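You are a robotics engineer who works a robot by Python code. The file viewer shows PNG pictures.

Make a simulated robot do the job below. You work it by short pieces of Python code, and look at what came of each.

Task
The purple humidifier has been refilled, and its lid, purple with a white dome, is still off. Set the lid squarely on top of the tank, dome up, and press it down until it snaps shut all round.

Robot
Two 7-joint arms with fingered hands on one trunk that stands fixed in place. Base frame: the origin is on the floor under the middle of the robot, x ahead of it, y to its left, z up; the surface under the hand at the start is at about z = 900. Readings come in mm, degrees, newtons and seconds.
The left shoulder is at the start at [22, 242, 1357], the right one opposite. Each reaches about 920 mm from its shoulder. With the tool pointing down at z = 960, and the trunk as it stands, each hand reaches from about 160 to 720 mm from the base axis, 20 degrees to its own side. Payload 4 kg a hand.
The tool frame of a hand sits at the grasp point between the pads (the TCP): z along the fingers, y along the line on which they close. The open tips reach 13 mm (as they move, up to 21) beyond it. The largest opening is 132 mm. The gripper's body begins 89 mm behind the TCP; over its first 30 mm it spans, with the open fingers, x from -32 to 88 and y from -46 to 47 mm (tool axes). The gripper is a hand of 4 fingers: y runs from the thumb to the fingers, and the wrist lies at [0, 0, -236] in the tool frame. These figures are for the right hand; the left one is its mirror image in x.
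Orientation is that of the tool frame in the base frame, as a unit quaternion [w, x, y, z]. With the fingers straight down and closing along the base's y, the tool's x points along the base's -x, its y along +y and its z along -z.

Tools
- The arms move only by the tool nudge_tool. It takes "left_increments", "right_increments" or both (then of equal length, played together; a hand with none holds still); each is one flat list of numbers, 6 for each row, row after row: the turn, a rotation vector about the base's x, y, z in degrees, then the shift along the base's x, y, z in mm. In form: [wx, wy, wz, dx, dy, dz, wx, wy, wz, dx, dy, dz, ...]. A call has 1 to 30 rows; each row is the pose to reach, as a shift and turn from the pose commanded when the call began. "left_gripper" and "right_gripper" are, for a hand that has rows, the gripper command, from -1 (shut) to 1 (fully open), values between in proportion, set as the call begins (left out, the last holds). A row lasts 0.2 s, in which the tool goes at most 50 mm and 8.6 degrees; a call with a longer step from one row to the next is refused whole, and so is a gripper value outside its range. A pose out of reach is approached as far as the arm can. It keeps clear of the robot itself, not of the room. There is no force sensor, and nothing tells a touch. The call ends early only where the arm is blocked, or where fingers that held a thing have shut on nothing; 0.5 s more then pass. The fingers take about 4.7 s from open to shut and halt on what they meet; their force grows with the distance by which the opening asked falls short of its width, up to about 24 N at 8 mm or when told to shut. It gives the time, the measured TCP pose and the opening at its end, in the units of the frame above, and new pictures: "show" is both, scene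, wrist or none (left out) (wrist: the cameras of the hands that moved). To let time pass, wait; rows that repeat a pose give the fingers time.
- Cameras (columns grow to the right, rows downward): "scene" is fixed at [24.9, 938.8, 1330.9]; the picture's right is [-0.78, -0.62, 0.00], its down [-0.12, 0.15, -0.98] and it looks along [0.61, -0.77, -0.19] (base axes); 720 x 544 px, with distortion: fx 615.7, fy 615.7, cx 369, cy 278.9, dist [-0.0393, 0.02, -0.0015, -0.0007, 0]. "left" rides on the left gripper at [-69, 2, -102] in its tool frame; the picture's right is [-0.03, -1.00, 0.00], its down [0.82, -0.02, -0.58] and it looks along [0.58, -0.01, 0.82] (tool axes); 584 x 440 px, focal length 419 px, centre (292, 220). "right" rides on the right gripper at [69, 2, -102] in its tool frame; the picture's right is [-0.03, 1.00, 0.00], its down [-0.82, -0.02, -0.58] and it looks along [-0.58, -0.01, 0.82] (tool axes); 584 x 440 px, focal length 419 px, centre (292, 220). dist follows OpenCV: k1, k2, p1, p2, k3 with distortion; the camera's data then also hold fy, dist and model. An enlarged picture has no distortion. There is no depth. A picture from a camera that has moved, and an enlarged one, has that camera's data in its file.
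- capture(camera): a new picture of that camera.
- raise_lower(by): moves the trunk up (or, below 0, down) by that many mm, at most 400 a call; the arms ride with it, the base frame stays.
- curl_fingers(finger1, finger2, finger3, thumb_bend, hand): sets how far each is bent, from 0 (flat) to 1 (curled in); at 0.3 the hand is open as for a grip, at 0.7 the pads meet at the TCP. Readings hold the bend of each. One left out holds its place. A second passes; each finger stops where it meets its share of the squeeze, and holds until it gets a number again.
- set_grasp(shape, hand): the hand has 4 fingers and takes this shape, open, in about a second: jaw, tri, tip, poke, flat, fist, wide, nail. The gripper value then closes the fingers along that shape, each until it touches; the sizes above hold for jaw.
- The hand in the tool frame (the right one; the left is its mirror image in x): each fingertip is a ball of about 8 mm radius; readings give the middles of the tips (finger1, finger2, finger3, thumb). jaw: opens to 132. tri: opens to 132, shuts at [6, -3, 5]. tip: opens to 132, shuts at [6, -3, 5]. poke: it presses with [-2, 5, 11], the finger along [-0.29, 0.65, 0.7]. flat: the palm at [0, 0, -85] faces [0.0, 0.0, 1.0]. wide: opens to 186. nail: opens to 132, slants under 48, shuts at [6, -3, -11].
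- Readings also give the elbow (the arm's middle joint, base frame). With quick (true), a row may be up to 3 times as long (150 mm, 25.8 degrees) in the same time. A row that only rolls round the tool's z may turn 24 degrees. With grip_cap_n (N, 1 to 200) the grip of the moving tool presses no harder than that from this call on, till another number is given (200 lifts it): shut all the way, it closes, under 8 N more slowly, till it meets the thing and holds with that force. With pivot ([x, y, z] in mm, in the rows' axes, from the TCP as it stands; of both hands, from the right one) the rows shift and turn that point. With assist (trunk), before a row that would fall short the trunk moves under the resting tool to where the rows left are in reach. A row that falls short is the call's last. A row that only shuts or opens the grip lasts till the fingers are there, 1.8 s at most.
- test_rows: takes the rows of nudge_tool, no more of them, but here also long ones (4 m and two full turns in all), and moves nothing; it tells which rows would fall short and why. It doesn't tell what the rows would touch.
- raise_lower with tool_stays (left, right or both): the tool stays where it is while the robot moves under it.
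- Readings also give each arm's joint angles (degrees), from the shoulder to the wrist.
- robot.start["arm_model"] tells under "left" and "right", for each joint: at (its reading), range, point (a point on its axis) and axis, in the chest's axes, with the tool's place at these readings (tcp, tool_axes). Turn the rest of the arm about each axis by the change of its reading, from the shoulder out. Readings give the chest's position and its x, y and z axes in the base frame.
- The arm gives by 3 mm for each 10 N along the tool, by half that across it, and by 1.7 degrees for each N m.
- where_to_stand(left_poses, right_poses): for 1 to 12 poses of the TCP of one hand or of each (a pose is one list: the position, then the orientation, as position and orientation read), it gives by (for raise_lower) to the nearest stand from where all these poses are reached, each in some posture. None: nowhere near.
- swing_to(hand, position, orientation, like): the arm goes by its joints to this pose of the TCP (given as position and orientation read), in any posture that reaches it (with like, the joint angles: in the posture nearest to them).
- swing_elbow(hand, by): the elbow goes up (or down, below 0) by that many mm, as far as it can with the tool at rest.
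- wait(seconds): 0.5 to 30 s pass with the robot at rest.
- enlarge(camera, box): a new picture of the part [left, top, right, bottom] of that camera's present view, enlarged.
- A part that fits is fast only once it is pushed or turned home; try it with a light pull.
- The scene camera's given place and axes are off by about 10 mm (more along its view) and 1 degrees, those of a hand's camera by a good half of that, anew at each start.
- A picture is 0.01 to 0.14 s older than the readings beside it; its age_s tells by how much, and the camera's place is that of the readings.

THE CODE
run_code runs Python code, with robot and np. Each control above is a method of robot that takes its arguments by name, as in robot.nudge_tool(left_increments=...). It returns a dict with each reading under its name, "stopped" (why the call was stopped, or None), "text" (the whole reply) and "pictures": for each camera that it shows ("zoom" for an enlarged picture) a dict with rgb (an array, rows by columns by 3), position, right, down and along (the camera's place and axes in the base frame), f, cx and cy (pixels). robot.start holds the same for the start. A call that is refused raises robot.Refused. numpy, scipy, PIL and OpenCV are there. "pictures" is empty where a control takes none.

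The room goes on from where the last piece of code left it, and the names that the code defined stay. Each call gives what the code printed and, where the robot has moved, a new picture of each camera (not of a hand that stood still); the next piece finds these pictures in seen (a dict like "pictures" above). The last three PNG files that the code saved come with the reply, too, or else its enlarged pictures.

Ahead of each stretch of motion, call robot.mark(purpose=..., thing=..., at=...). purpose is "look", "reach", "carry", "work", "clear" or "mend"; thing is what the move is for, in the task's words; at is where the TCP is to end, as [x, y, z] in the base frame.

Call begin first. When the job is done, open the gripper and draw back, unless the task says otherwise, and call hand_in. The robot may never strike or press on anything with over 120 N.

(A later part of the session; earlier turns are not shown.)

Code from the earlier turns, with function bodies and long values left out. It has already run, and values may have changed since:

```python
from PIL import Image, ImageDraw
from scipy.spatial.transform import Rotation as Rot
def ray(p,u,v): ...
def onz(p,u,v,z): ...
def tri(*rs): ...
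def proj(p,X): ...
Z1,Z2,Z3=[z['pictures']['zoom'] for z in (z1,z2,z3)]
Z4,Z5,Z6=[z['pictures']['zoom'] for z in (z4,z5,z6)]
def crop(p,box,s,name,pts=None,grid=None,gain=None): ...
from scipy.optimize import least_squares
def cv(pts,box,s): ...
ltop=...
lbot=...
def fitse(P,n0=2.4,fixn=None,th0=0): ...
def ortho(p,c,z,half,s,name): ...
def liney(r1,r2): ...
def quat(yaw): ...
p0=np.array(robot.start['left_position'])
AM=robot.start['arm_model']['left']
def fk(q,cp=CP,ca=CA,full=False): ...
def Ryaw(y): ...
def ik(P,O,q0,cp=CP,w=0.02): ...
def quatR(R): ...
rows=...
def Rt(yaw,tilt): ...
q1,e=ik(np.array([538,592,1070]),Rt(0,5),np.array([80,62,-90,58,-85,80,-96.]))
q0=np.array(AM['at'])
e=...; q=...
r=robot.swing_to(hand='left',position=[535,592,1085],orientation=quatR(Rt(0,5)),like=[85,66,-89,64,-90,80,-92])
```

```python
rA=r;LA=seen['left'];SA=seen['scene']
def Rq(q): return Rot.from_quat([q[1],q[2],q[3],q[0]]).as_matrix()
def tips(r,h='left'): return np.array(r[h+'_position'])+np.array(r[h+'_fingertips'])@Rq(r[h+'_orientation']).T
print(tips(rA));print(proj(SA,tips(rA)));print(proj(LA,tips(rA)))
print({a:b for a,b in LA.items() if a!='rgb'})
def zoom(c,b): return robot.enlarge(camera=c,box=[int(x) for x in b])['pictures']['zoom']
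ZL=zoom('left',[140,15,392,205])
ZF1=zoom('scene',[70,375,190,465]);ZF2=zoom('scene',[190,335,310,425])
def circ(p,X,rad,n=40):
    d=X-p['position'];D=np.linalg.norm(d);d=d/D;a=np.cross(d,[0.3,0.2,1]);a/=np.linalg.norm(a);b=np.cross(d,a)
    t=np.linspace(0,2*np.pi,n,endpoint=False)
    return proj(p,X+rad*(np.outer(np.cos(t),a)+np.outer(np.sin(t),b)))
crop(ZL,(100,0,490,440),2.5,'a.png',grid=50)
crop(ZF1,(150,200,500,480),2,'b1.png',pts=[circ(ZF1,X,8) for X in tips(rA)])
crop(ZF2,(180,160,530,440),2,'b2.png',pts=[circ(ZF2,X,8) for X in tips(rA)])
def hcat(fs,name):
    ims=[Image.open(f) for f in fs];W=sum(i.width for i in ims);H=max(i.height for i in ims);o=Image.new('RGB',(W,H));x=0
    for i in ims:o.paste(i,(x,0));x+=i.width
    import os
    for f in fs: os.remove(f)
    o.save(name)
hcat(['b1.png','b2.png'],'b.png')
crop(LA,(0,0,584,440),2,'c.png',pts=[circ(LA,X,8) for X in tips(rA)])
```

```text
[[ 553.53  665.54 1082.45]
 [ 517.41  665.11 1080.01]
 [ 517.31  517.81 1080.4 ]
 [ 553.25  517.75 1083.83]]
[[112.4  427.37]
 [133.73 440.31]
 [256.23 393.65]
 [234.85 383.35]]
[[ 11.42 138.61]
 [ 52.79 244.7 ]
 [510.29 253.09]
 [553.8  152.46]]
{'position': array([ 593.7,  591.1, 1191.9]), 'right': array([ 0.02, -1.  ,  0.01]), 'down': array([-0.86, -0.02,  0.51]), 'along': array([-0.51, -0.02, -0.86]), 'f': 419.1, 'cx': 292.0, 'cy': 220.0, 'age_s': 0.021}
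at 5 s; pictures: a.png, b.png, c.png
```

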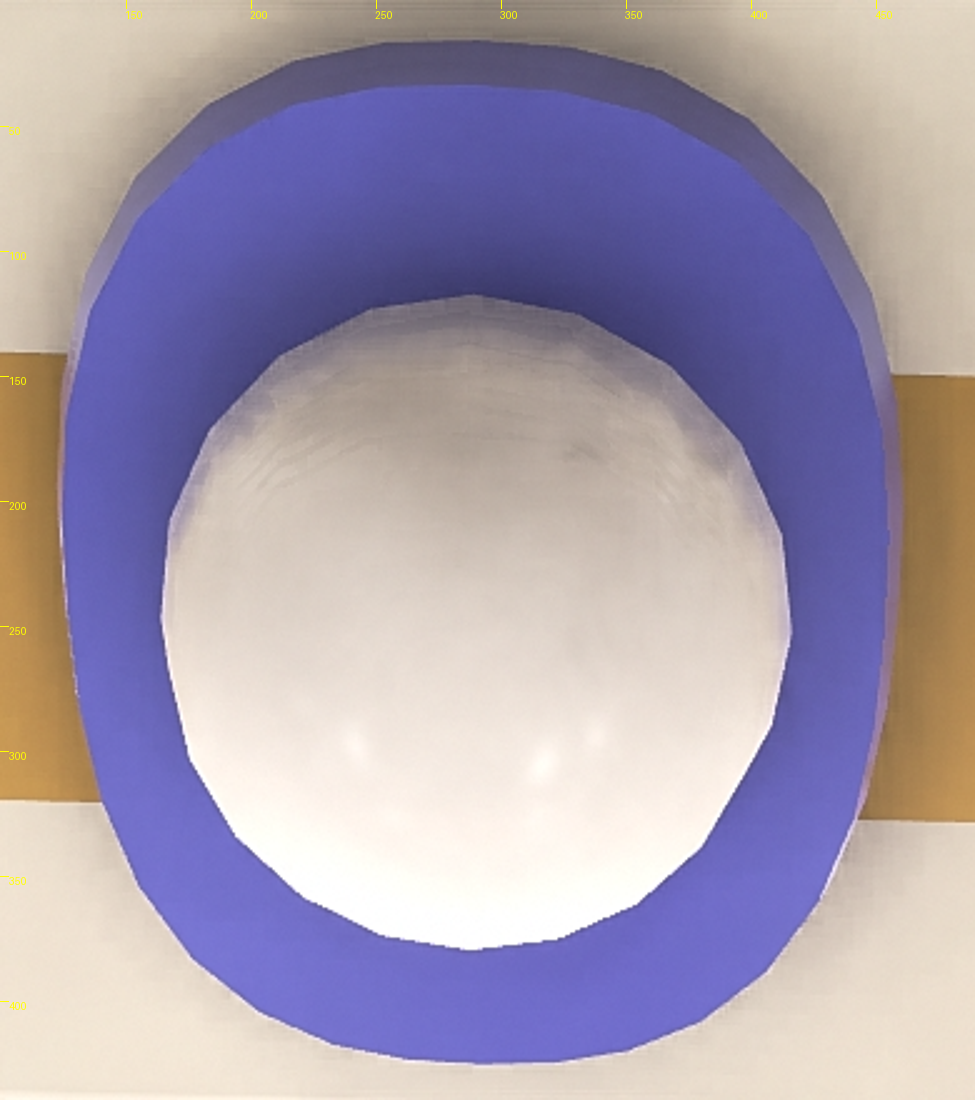

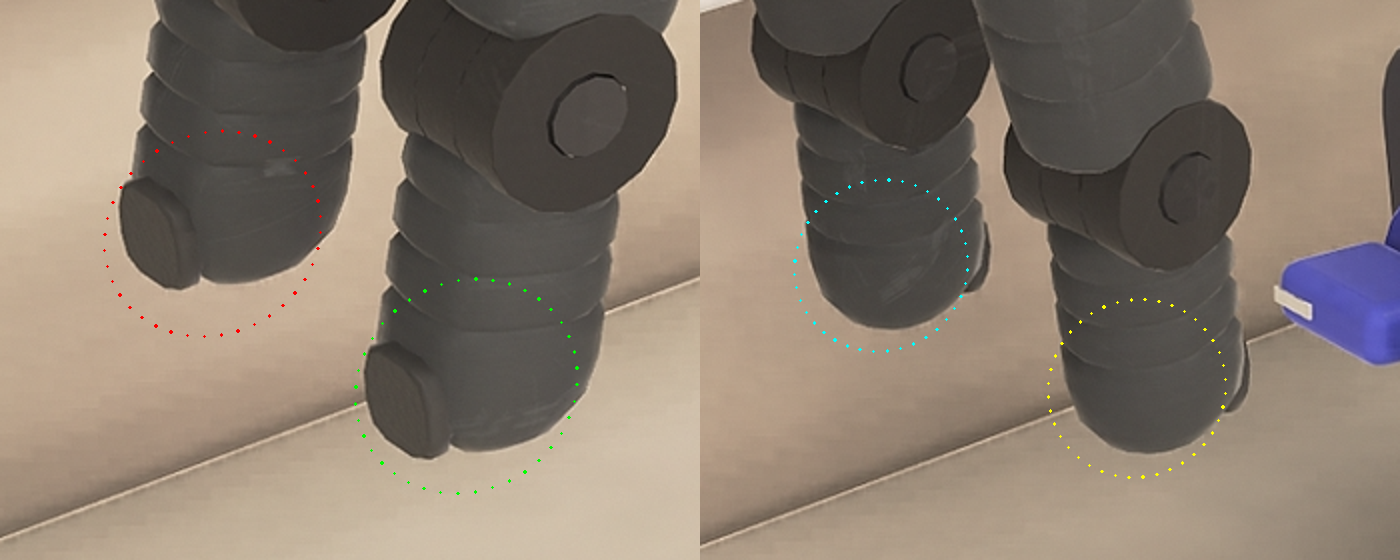

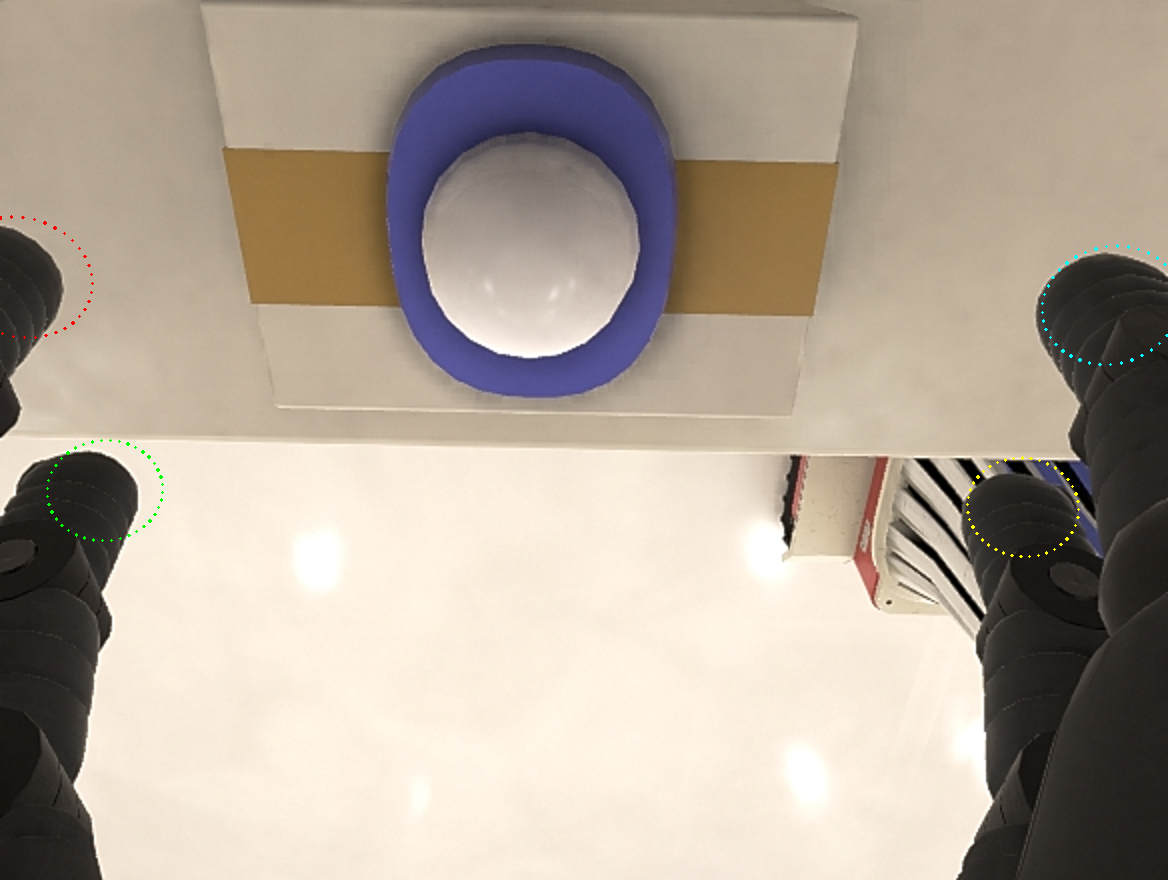

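```python
def adj(p,c):
    # c: 3 shift (camera axes, mm), 3 turn (deg, camera axes)
    B=np.stack([p['right'],p['down'],p['along']],1);q=dict(p)
    q['position']=p['position']+B@c[:3];B2=B@Rot.from_rotvec(np.radians(c[3:])).as_matrix()
    q['right'],q['down'],q['along']=B2.T;return q
T=tips(rA)
f1=cv([(240,178),(490,342)],(150,200),2);f2=cv([(448,368),(193,246)],(180,160),2)
fl=cv([(-8,286),(85,500),(1016,522),(1104,312)],(0,0),2)
ltopL=cv([(468,85),(560,91),(652,114),(740,163),(810,236),(857,330),(881,430),(889,525),(886,630),(877,730),(858,820),(820,903),(766,972),(700,1022),(628,1050),(555,1062),(480,1063),(405,1058),(332,1044),(258,1012),(192,958),(138,885),(102,802),(80,710),(66,610),(63,510),(70,410),(90,312),(138,218),(207,150),(293,105),(380,87)],(100,0),2.5)
lbotL=cv([(85,275),(135,178),(207,105),(295,60),(385,43),(475,41),(570,47),(662,70),(750,119),(822,195),(872,293),(897,400),(902,500)],(100,0),2.5)
def seres(P,c,a,b,th,n):
    d=np.array(P)[:,:2]-c;c_,s_=np.cos(np.radians(th)),np.sin(np.radians(th));x=d@[c_,s_];y=d@[-s_,c_]
    r=(np.abs(x/a)**n+np.abs(y/b)**n)**(1/n);return np.hypot(x,y)*(1-1/r)
def onzs(p,uv,z): return np.array([onz(p,u,v,z) for u,v in uv])
tapeS=[(514,263),(588,298),(121,452),(194,504)];tapeL=cv([(837,163),(813,316),(223,148),(251,302)],(0,0),2)
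def res(x):
    cs,cl=x[:6],x[6:12];c=x[12:14];z,h,th,a1,b1,a0,b0,n=x[14:22]
    o=[cs/[6,6,10,.7,.7,.7],cl/[3.5,3.5,5,.45,.45,.45]]
    o+=[(proj(adj(ZF1,cs),T[:2])-f1).ravel()/6,(proj(adj(ZF2,cs),T[2:])-f2).ravel()/5,(proj(adj(LA,cl),T)-fl).ravel()/2.5]
    s=adj(Z1,cs);l=adj(ZL,cl)
    o+=[seres(onzs(s,ltop,z+h),c,a1,b1,th,n)/.3,seres(onzs(s,lbot,z),c,a0,b0,th,n)/.3,seres(onzs(l,ltopL,z+h),c,a1,b1,th,n)/.3,seres(onzs(l,lbotL,z),c,a0,b0,th,n)/.3]
    o+=[(onzs(adj(Z6,cs),tapeS,z)-onzs(adj(LA,cl),tapeL,z))[:,:2].ravel()/1.0]
    return np.concatenate(o)
x0=np.r_[np.zeros(12),540,595,975,8,0,43,35,45.5,37,2.5]
s=least_squares(res,x0);x=s.x;print(x[:6],x[6:12],x[12:],s.cost);print(np.sqrt(np.diag(np.linalg.inv(s.jac.T@s.jac)))[12:])
print(s.fun[:28])
CS,CL=x[:6],x[6:12];LID=x[12:]
print('raw left',fitse(onzs(ZL,ltopL,x[14]+x[15])))
```

```text
[ 0.69 -1.67 -6.3  -0.11 -0.12 -0.54] [ 1.93 -1.27  2.73  0.14  0.09 -0.03] [530.25 599.37 977.46   7.81   0.29  42.21  34.93  44.68  36.83   2.5 ] 6.567575931243769
[0.6  0.42 0.84 0.12 0.42 0.2  0.18 0.24 0.22 0.02]
[ 0.12 -0.28 -0.63 -0.16 -0.17 -0.78  0.55 -0.36  0.55  0.31  0.19 -0.07
  0.01  1.    0.01  0.08 -0.24 -0.26  0.05 -0.48  0.37 -0.12 -0.51  0.27
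  0.16 -0.65  0.21  0.52]
raw left (array([528.99, 601.76,  42.9 ,  35.48,   0.29,   2.5 ]), np.float64(0.09856374205641086))
at 5 s; pictures: none, as the robot has not moved
```

```python
cmdP=np.array([535,592,1085.]);cmdR=Rt(0,5)
def go(path,**kw):
    global cmdP,cmdR
    rows=[]
    for P,R in path:
        rows+=[*np.degrees(Rot.from_matrix(R@cmdR.T).as_rotvec()),*(np.array(P)-cmdP)]
    rows=[float(a) for a in rows]
    if kw.pop('test',False): return robot.test_rows(left_increments=rows)
    r=robot.nudge_tool(left_increments=rows,**kw)
    cmdP,cmdR=np.array(path[-1][0],float),path[-1][1]
    return r
def ease(n): 
    s=np.arange(1,n+1)/n;return s*s*(3-2*s)
def show(r):
    print('stopped',r['stopped']);print('\n'.join(l for l in r['text'].split('\n') if not l.startswith('right_')));print('cmd',cmdP);print(tips(r))
G=np.array([529.3,599.4,1010.])
path=[(cmdP+(G-cmdP)*np.array([min(1,1.5*s),min(1,1.5*s),s]),Rt(0,5)) for s in ease(9)]
print(go(path,test=True)['text'])
r=go(path,left_gripper=0.0);show(r)
```

```text
every row is in reach
left fingertips at the last pose, as now bent (base frame): [[548.0, 673.0, 1007.0], [512.0, 673.0, 1003.0], [512.0, 525.0, 1003.0], [548.0, 525.0, 1007.0]]
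stopped None
time_s: 7.7
left_position: [529.0, 598.9, 1010.9]
left_orientation: [0.042, 0.001, 0.999, -0.002]
left_finger_gap: 65.7
left_shape: jaw
left_bend: [0.5, 0.5, 0.5, 0.5]
left_fingertips: [[-18.0, 41.6, 5.8], [17.7, 41.7, 4.4], [17.8, -40.5, 5.6], [-18.1, -40.4, 4.8]]
left_joint angles: [74.9, 65.7, -85.8, 62.7, -90.6, 73.3, -93.3]
left_elbow: [191.3, 553.9, 1313.4]
left joints allow a turn about the tool's z of: [80.0, -260.0]
trunk travel left (down, up): [-583.0, 172.0]
chest position: [3.2, 1.3, 1358.5]
chest axes: [[1.0, 0.0001, -0.0095], [-0.0001, 1.0, -0.0001], [0.0095, 0.0001, 1.0]]
cmd [ 529.3  599.4 1010. ]
[[ 547.51  640.44 1006.47]
 [ 511.82  640.61 1004.87]
 [ 511.65  558.41 1003.98]
 [ 547.35  558.45 1007.79]]
at 8 s; pictures: scene, left
```

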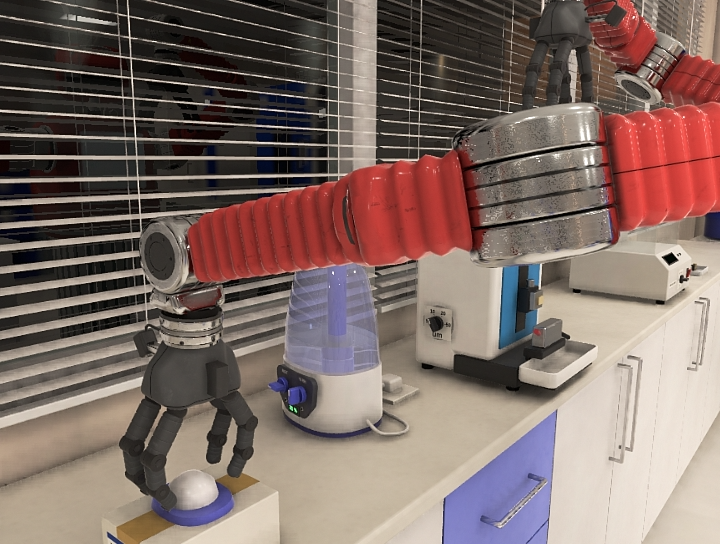

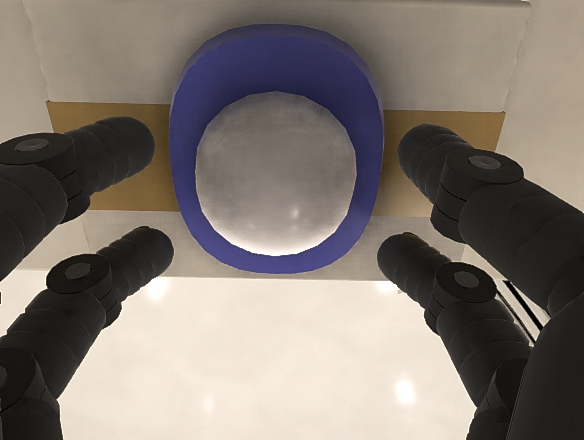

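```python
rB=r;LB=seen['left']
def se(c,z,a,b,th,n=2.5,N=64):
    t=np.linspace(0,2*np.pi,N,endpoint=False);x=a*np.sign(np.cos(t))*np.abs(np.cos(t))**(2/n);y=b*np.sign(np.sin(t))*np.abs(np.sin(t))**(2/n)
    c_,s_=np.cos(np.radians(th)),np.sin(np.radians(th));return np.stack([c[0]+c_*x-s_*y,c[1]+s_*x+c_*y,np.full(N,z)],1)
ZLB=zoom('left',[100,10,460,281]);ZSB=zoom('scene',[110,420,270,540])
top=se(LID[:2],LID[2]+LID[3],LID[5],LID[6],LID[4]);bot=se(LID[:2],LID[2],LID[7],LID[8],LID[4])
for p,c,n in ((ZLB,CL,'a.png'),(ZSB,CS,'b.png')):
    q=adj(p,c);crop(p,(0,0,p['rgb'].shape[1],p['rgb'].shape[0]),1.8,n,pts=[proj(q,top),proj(q,bot),np.vstack([circ(q,X,8) for X in tips(rB)])])
```

```text
at 8 s; pictures: a.png, b.png
```

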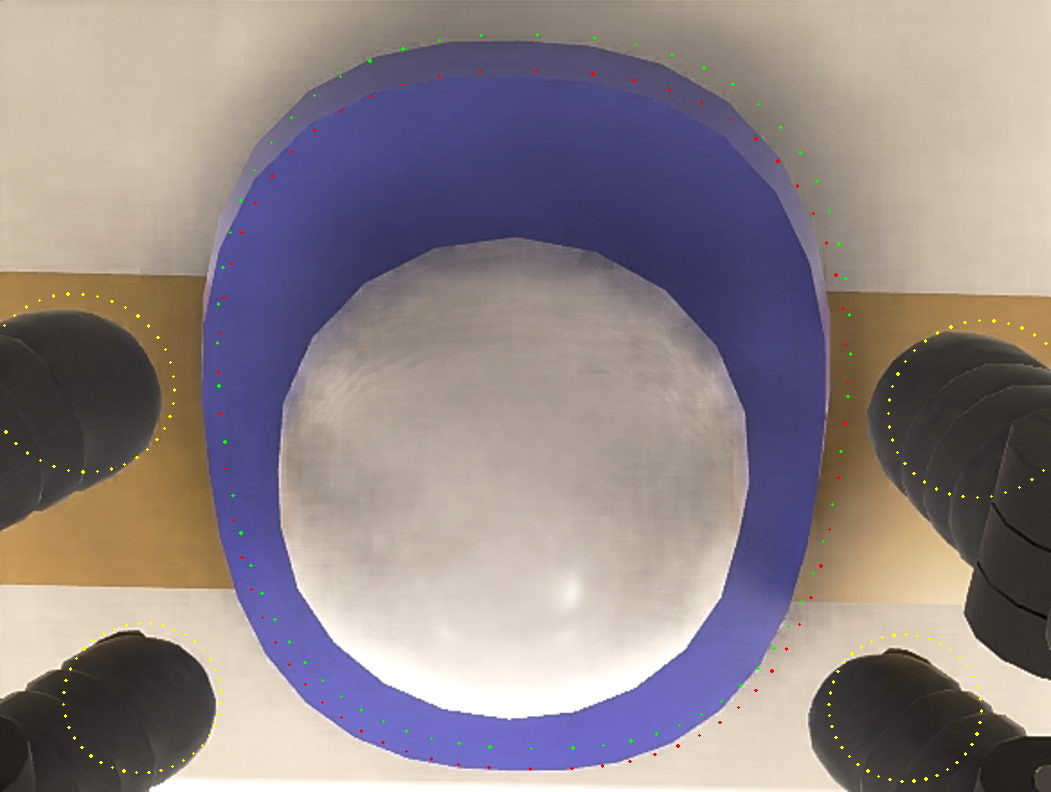

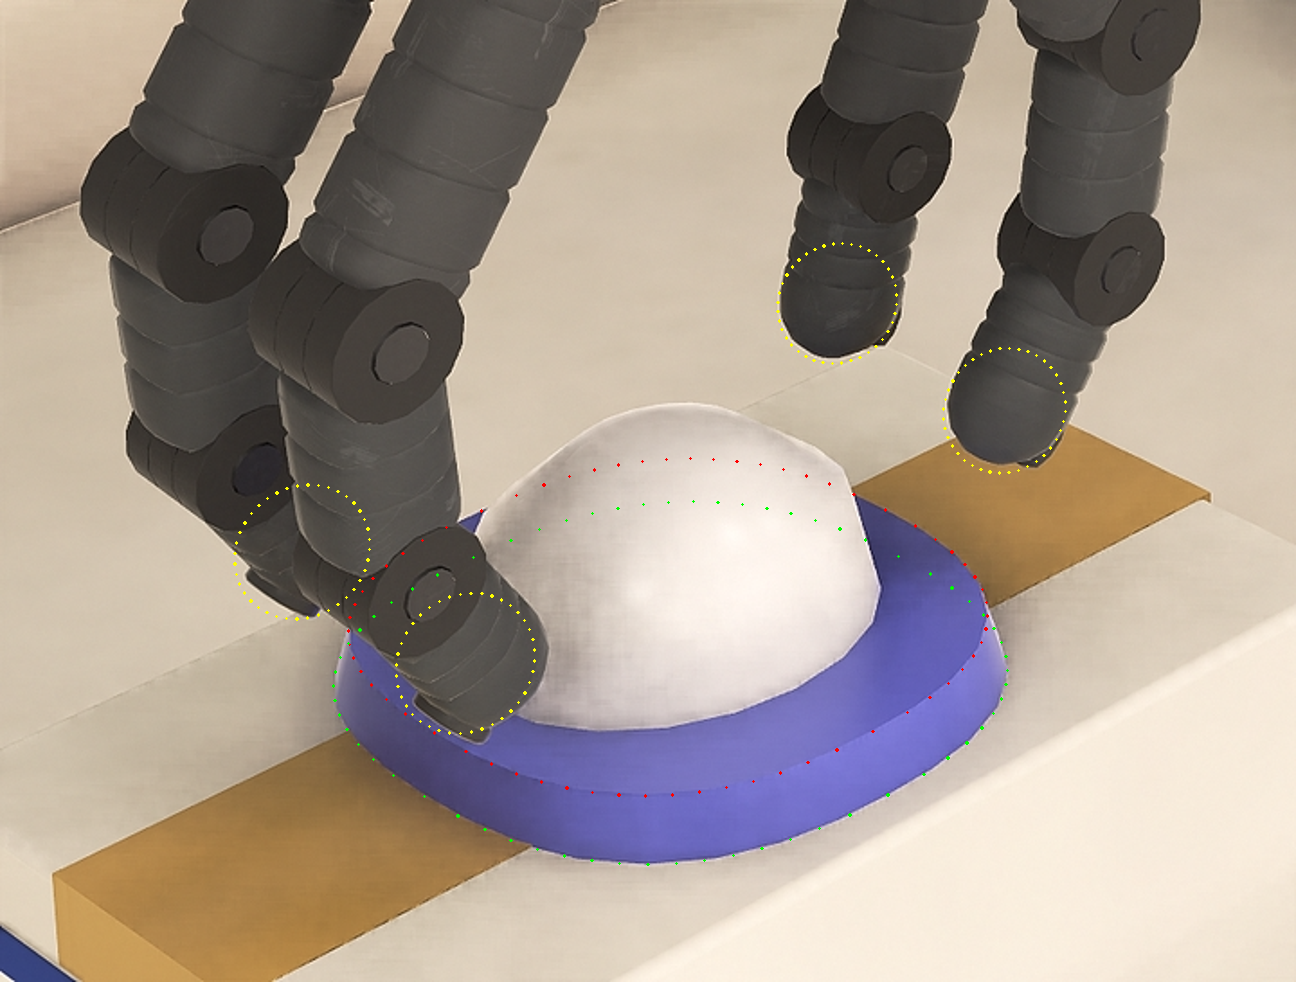

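```python
np.set_printoptions(precision=3,suppress=True)
for p,r_ in ((robot.start['pictures']['left'],robot.start),(LA,rA),(ZL,rA),(LB,rB),(ZLB,rB)):
    R=Rq(r_['left_orientation']);print(R.T@(p['position']-np.array(r_['left_position'])),R.T@p['right'],R.T@p['along'],p['f'],p['cx'],p['cy'])
crop(LB,(0,0,584,440),2,'a.png',pts=[proj(adj(LB,CL),top),proj(adj(LB,CL),bot),np.vstack([circ(adj(LB,CL),X,8) for X in tips(rB)])])
crop(LA,(0,0,584,440),2,'b.png',pts=[proj(adj(LA,CL),top),proj(adj(LA,CL),bot),np.vstack([circ(adj(LA,CL),X,8) for X in tips(rA)])])
```

```text
[ -68.597    1.337 -101.5  ] [-0.027 -1.     0.001] [ 0.578 -0.015  0.816] 419.1 292.0 220.0
[ -67.449   -0.785 -100.19 ] [-0.026 -1.     0.   ] [ 0.576 -0.014  0.817] 419.1 292.0 220.0
[ -67.449   -0.785 -100.19 ] [-0.026 -1.     0.   ] [ 0.576 -0.014  0.817] 970.5 352.2 474.7
[ -66.79     1.011 -100.754] [-0.026 -1.     0.001] [ 0.577 -0.014  0.816] 419.1 292.0 220.0
[ -66.79     1.011 -100.754] [-0.026 -1.     0.001] [ 0.577 -0.014  0.816] 679.8 311.5 340.9
at 8 s; pictures: a.png, b.png
```

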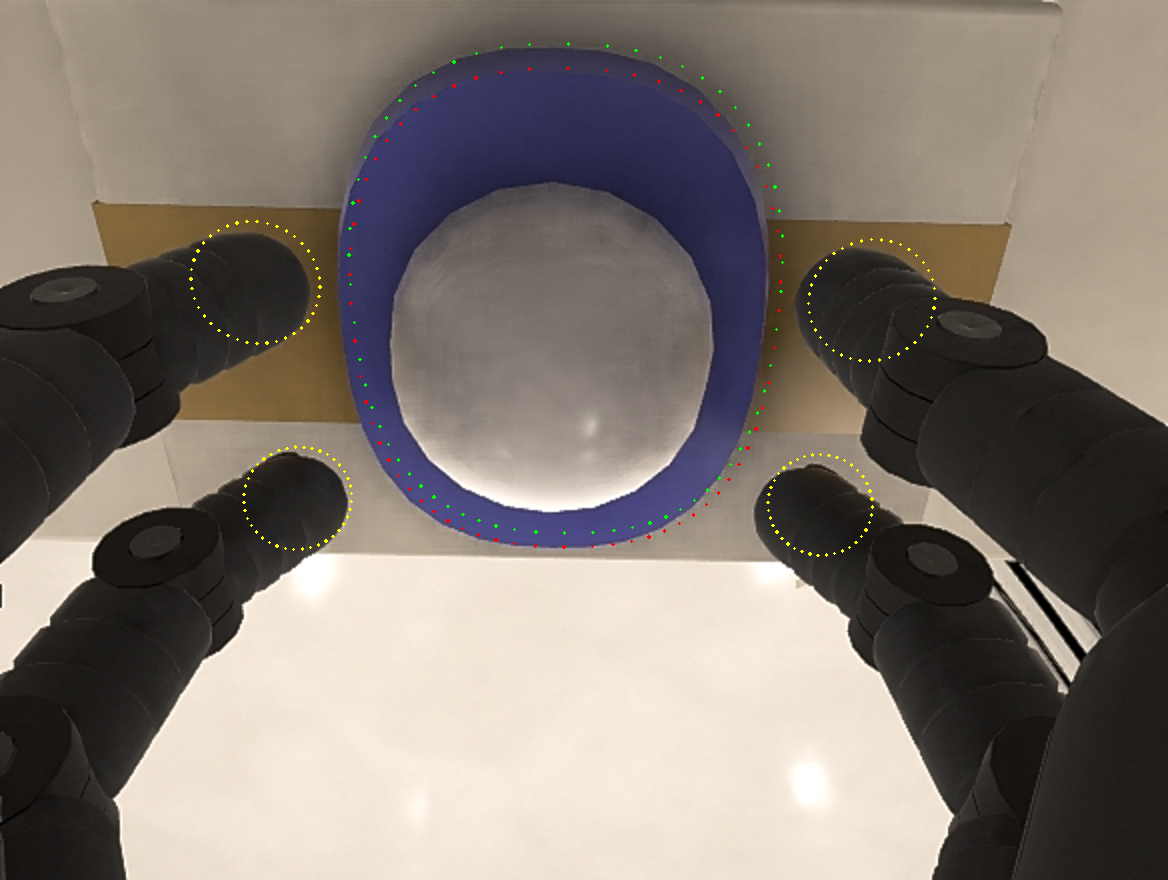

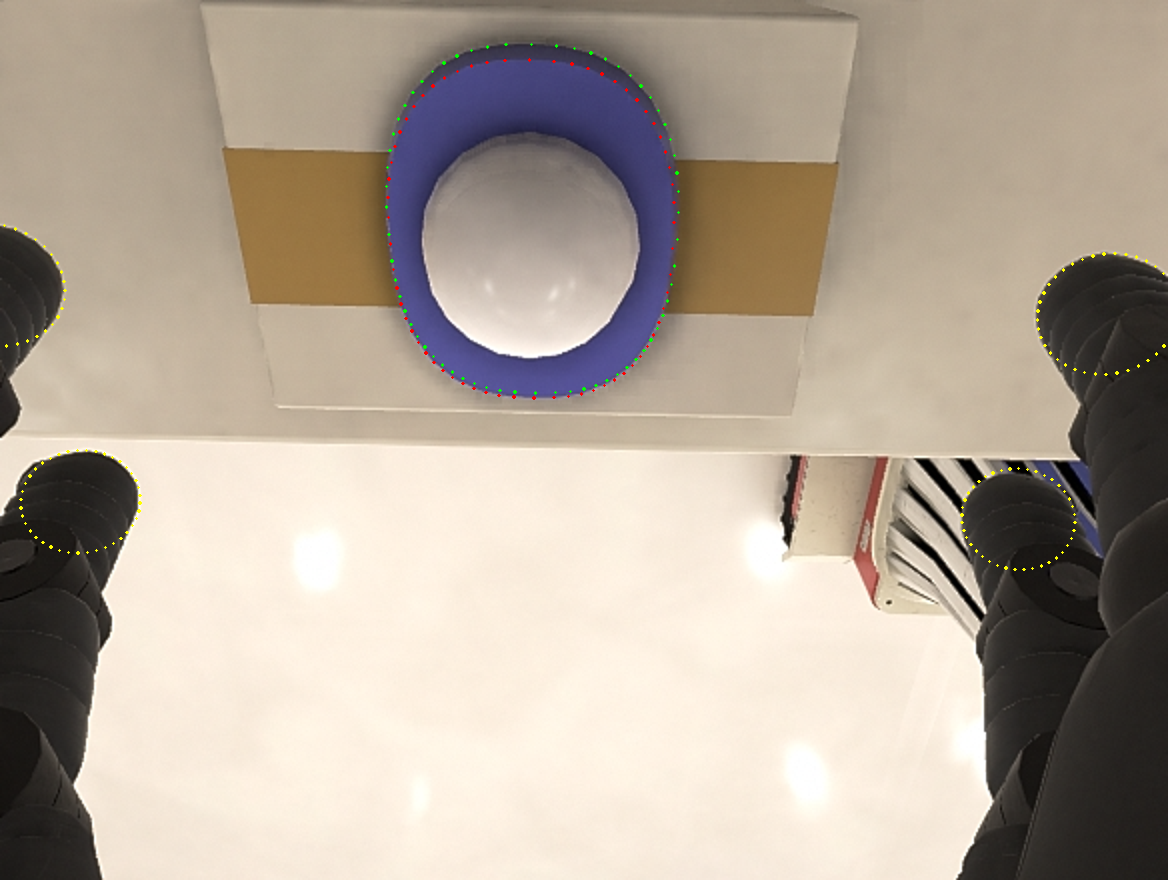

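```python
qa=adj(LA,CL);Ra=Rq(rA['left_orientation'])
CAMT={'position':Ra.T@(qa['position']-np.array(rA['left_position'])),**{k:Ra.T@qa[k] for k in('right','down','along')}}
def lcam(p,r):
    R=Rq(r['left_orientation']);q=dict(p);q['position']=np.array(r['left_position'])+R@CAMT['position']
    for k in('right','down','along'):q[k]=R@CAMT[k]
    return q
G=np.array([530.0,599.5,1000.3])
robot.mark(purpose='reach',thing='humidifier lid',at=G.tolist())
r=go([((cmdP+2*G)/3,cmdR)]+[(G,cmdR)]*4,left_gripper=-1);show(r);rC=r
ZLC=zoom('left',[100,10,460,281]);ZSC=zoom('scene',[110,420,270,540])
for p,q,n in ((ZLC,lcam(ZLC,r),'a.png'),(ZSC,adj(ZSC,CS),'b.png')):
    crop(p,(0,0,p['rgb'].shape[1],p['rgb'].shape[0]),1.5,n,pts=[proj(q,top),proj(q,bot),np.vstack([circ(q,X,8) for X in tips(r)])])
```

```text
stopped None
time_s: 9.1
left_position: [528.4, 599.7, 1000.9]
left_orientation: [0.042, 0.001, 0.999, -0.002]
left_finger_gap: 31.5
left_shape: jaw
left_bend: [0.59, 0.59, 0.59, 0.61]
left_fingertips: [[-18.2, 25.3, 6.6], [17.7, 26.4, 6.1], [18.1, -25.7, 6.3], [-18.0, -23.5, 5.4]]
left_joint angles: [73.9, 65.0, -85.9, 61.6, -90.4, 72.2, -93.8]
left_elbow: [190.9, 548.4, 1311.8]
left joints allow a turn about the tool's z of: [70.0, -260.0]
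trunk travel left (down, up): [-583.0, 172.0]
chest position: [3.1, 1.2, 1358.5]
chest axes: [[1.0, 0.0, -0.0094], [0.0, 1.0, 0.0], [0.0094, 0.0, 1.0]]
cmd [ 530.   599.5 1000.3]
[[547.144 624.939 995.752]
 [511.332 626.107 993.233]
 [510.837 574.008 993.204]
 [546.739 576.145 997.122]]
at 9 s; pictures: scene, left, a.png, b.png
```

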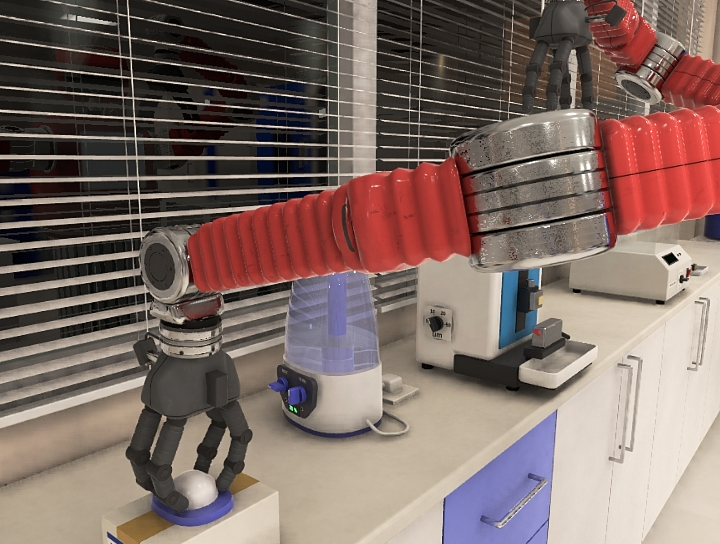

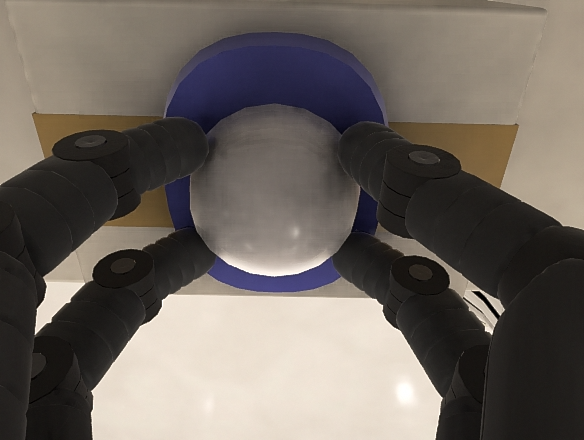

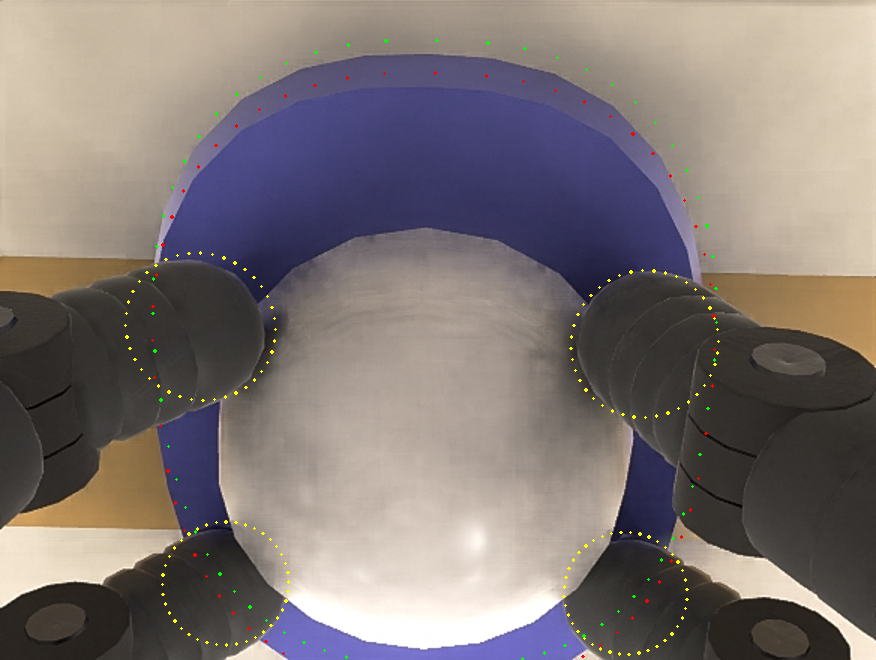

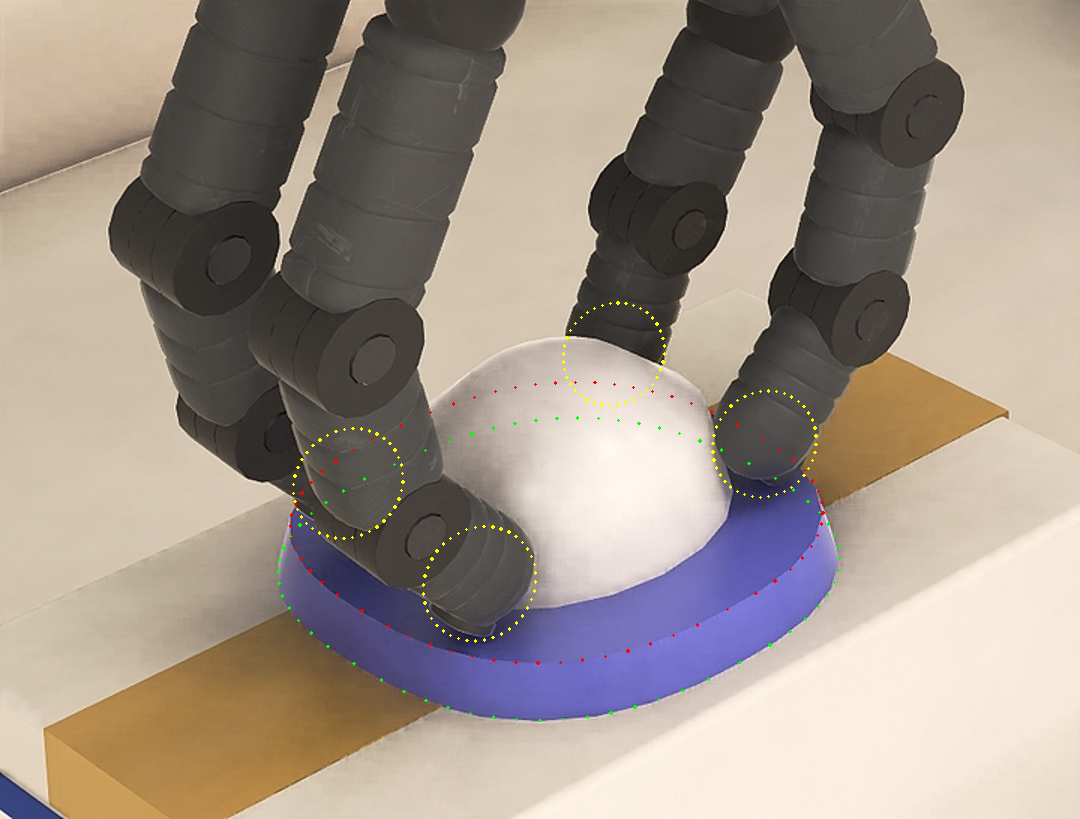

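```python
robot.mark(purpose='carry',thing='humidifier lid',at=[675,222,1218])
P0=cmdP.copy()
r=go([(P0+[0,0,dz],cmdR) for dz in (5,15,32,55)]);show(r);rD=r
ZLD=zoom('left',[100,10,460,281]);ZSD=zoom('scene',[110,370,270,490])
dP=np.array(r['left_position'])-rC['left_position']
for p,q,n in ((ZLD,lcam(ZLD,r),'a.png'),(ZSD,adj(ZSD,CS),'b.png')):
    crop(p,(0,0,p['rgb'].shape[1],p['rgb'].shape[0]),1.5,n,pts=[proj(q,top+dP),proj(q,bot+dP)])
print(tri(ray(adj(Z2,CS),401,195),ray(Z3,262,273)))
```

```text
stopped None
time_s: 10.4
left_position: [529.3, 602.0, 1055.8]
left_orientation: [0.042, 0.001, 0.999, -0.001]
left_finger_gap: 31.6
left_shape: jaw
left_bend: [0.61, 0.6, 0.61, 0.61]
left_fingertips: [[-18.1, 22.9, 5.2], [18.1, 24.0, 5.1], [18.4, -23.3, 4.7], [-19.1, -21.2, 4.6]]
left_joint angles: [78.9, 67.1, -84.1, 64.6, -91.7, 78.9, -92.8]
left_elbow: [187.1, 556.1, 1328.7]
left joints allow a turn about the tool's z of: [80.0, -260.0]
trunk travel left (down, up): [-583.0, 172.0]
chest position: [3.2, 1.3, 1358.5]
chest axes: [[1.0, 0.0, -0.0095], [0.0, 1.0, 0.0], [0.0095, 0.0, 1.0]]
cmd [ 530.   599.5 1055.3]
[[ 547.82   624.854 1052.094]
 [ 511.742  626.024 1049.153]
 [ 511.311  578.726 1049.617]
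 [ 548.675  580.754 1052.86 ]]
(array([ 676.663,  204.087, 1192.256]), [np.float64(1.7704394199257456), np.float64(1.7704394199258795)])
at 10 s; pictures: scene, left, a.png, b.png
```

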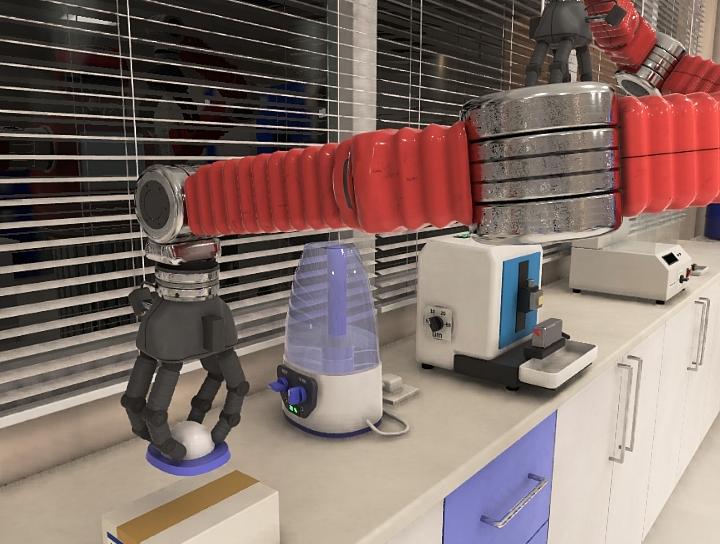

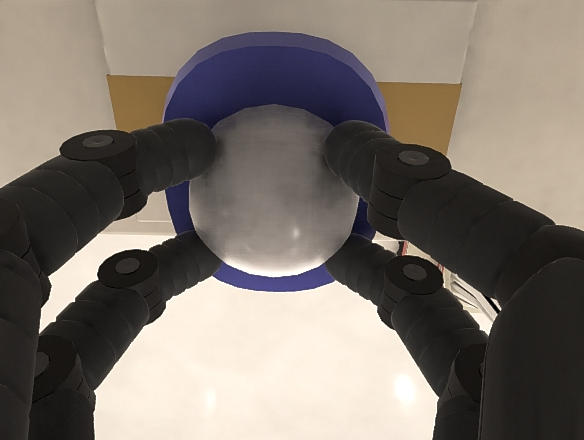

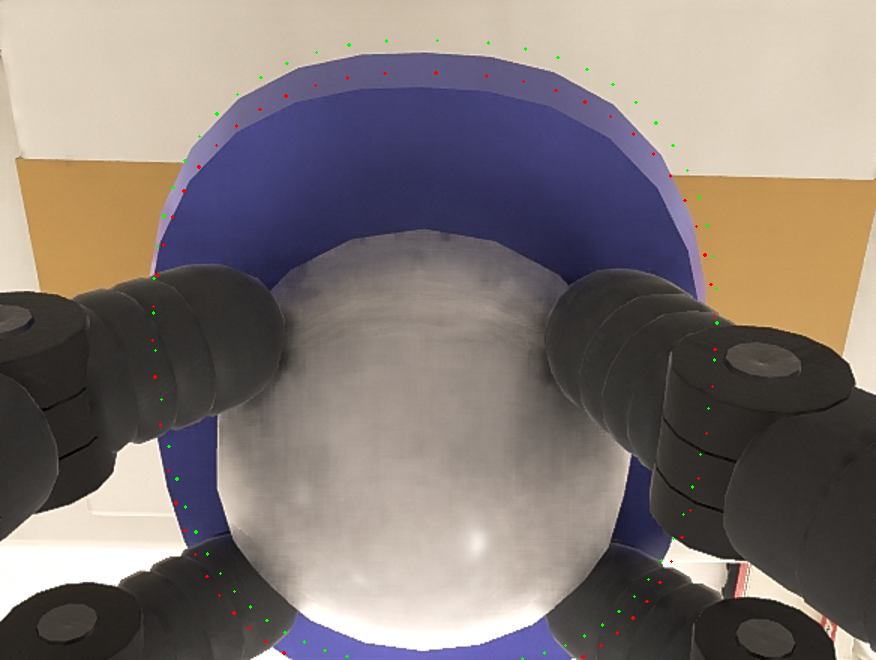

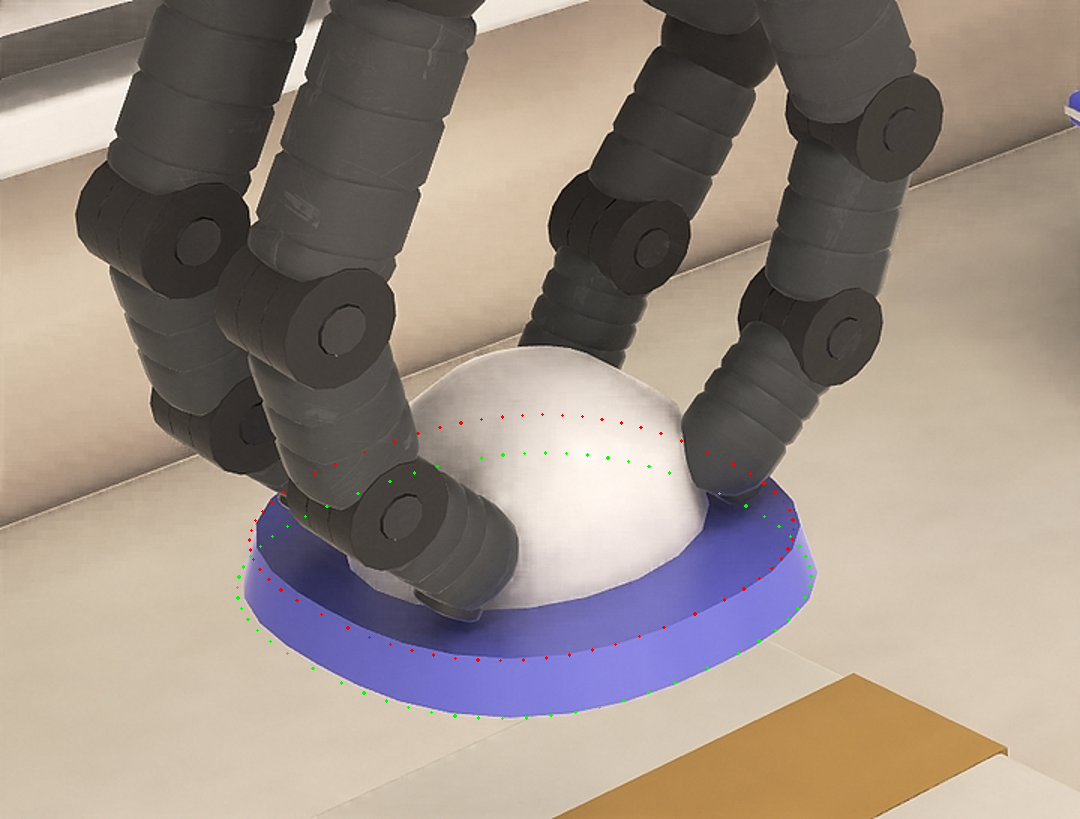

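```python
ZRw=zoom('right',[375,140,535,261]);ZRt=zoom('right',[450,266,540,338]);RD=robot.capture(camera='right')['pictures']['right']
ZSp=zoom('scene',[260,350,390,448])
crop(ZRw,(0,0,584,440),2,'a.png',grid=50)
crop(RD,(0,0,584,440),2,'b.png',pts=[np.vstack([circ(RD,X,8) for X in tips(rD,'right')])])
crop(ZSp,(0,0,720,544),1.8,'c.png',grid=50)
```

```text
at 10 s; pictures: a.png, b.png, c.png
```

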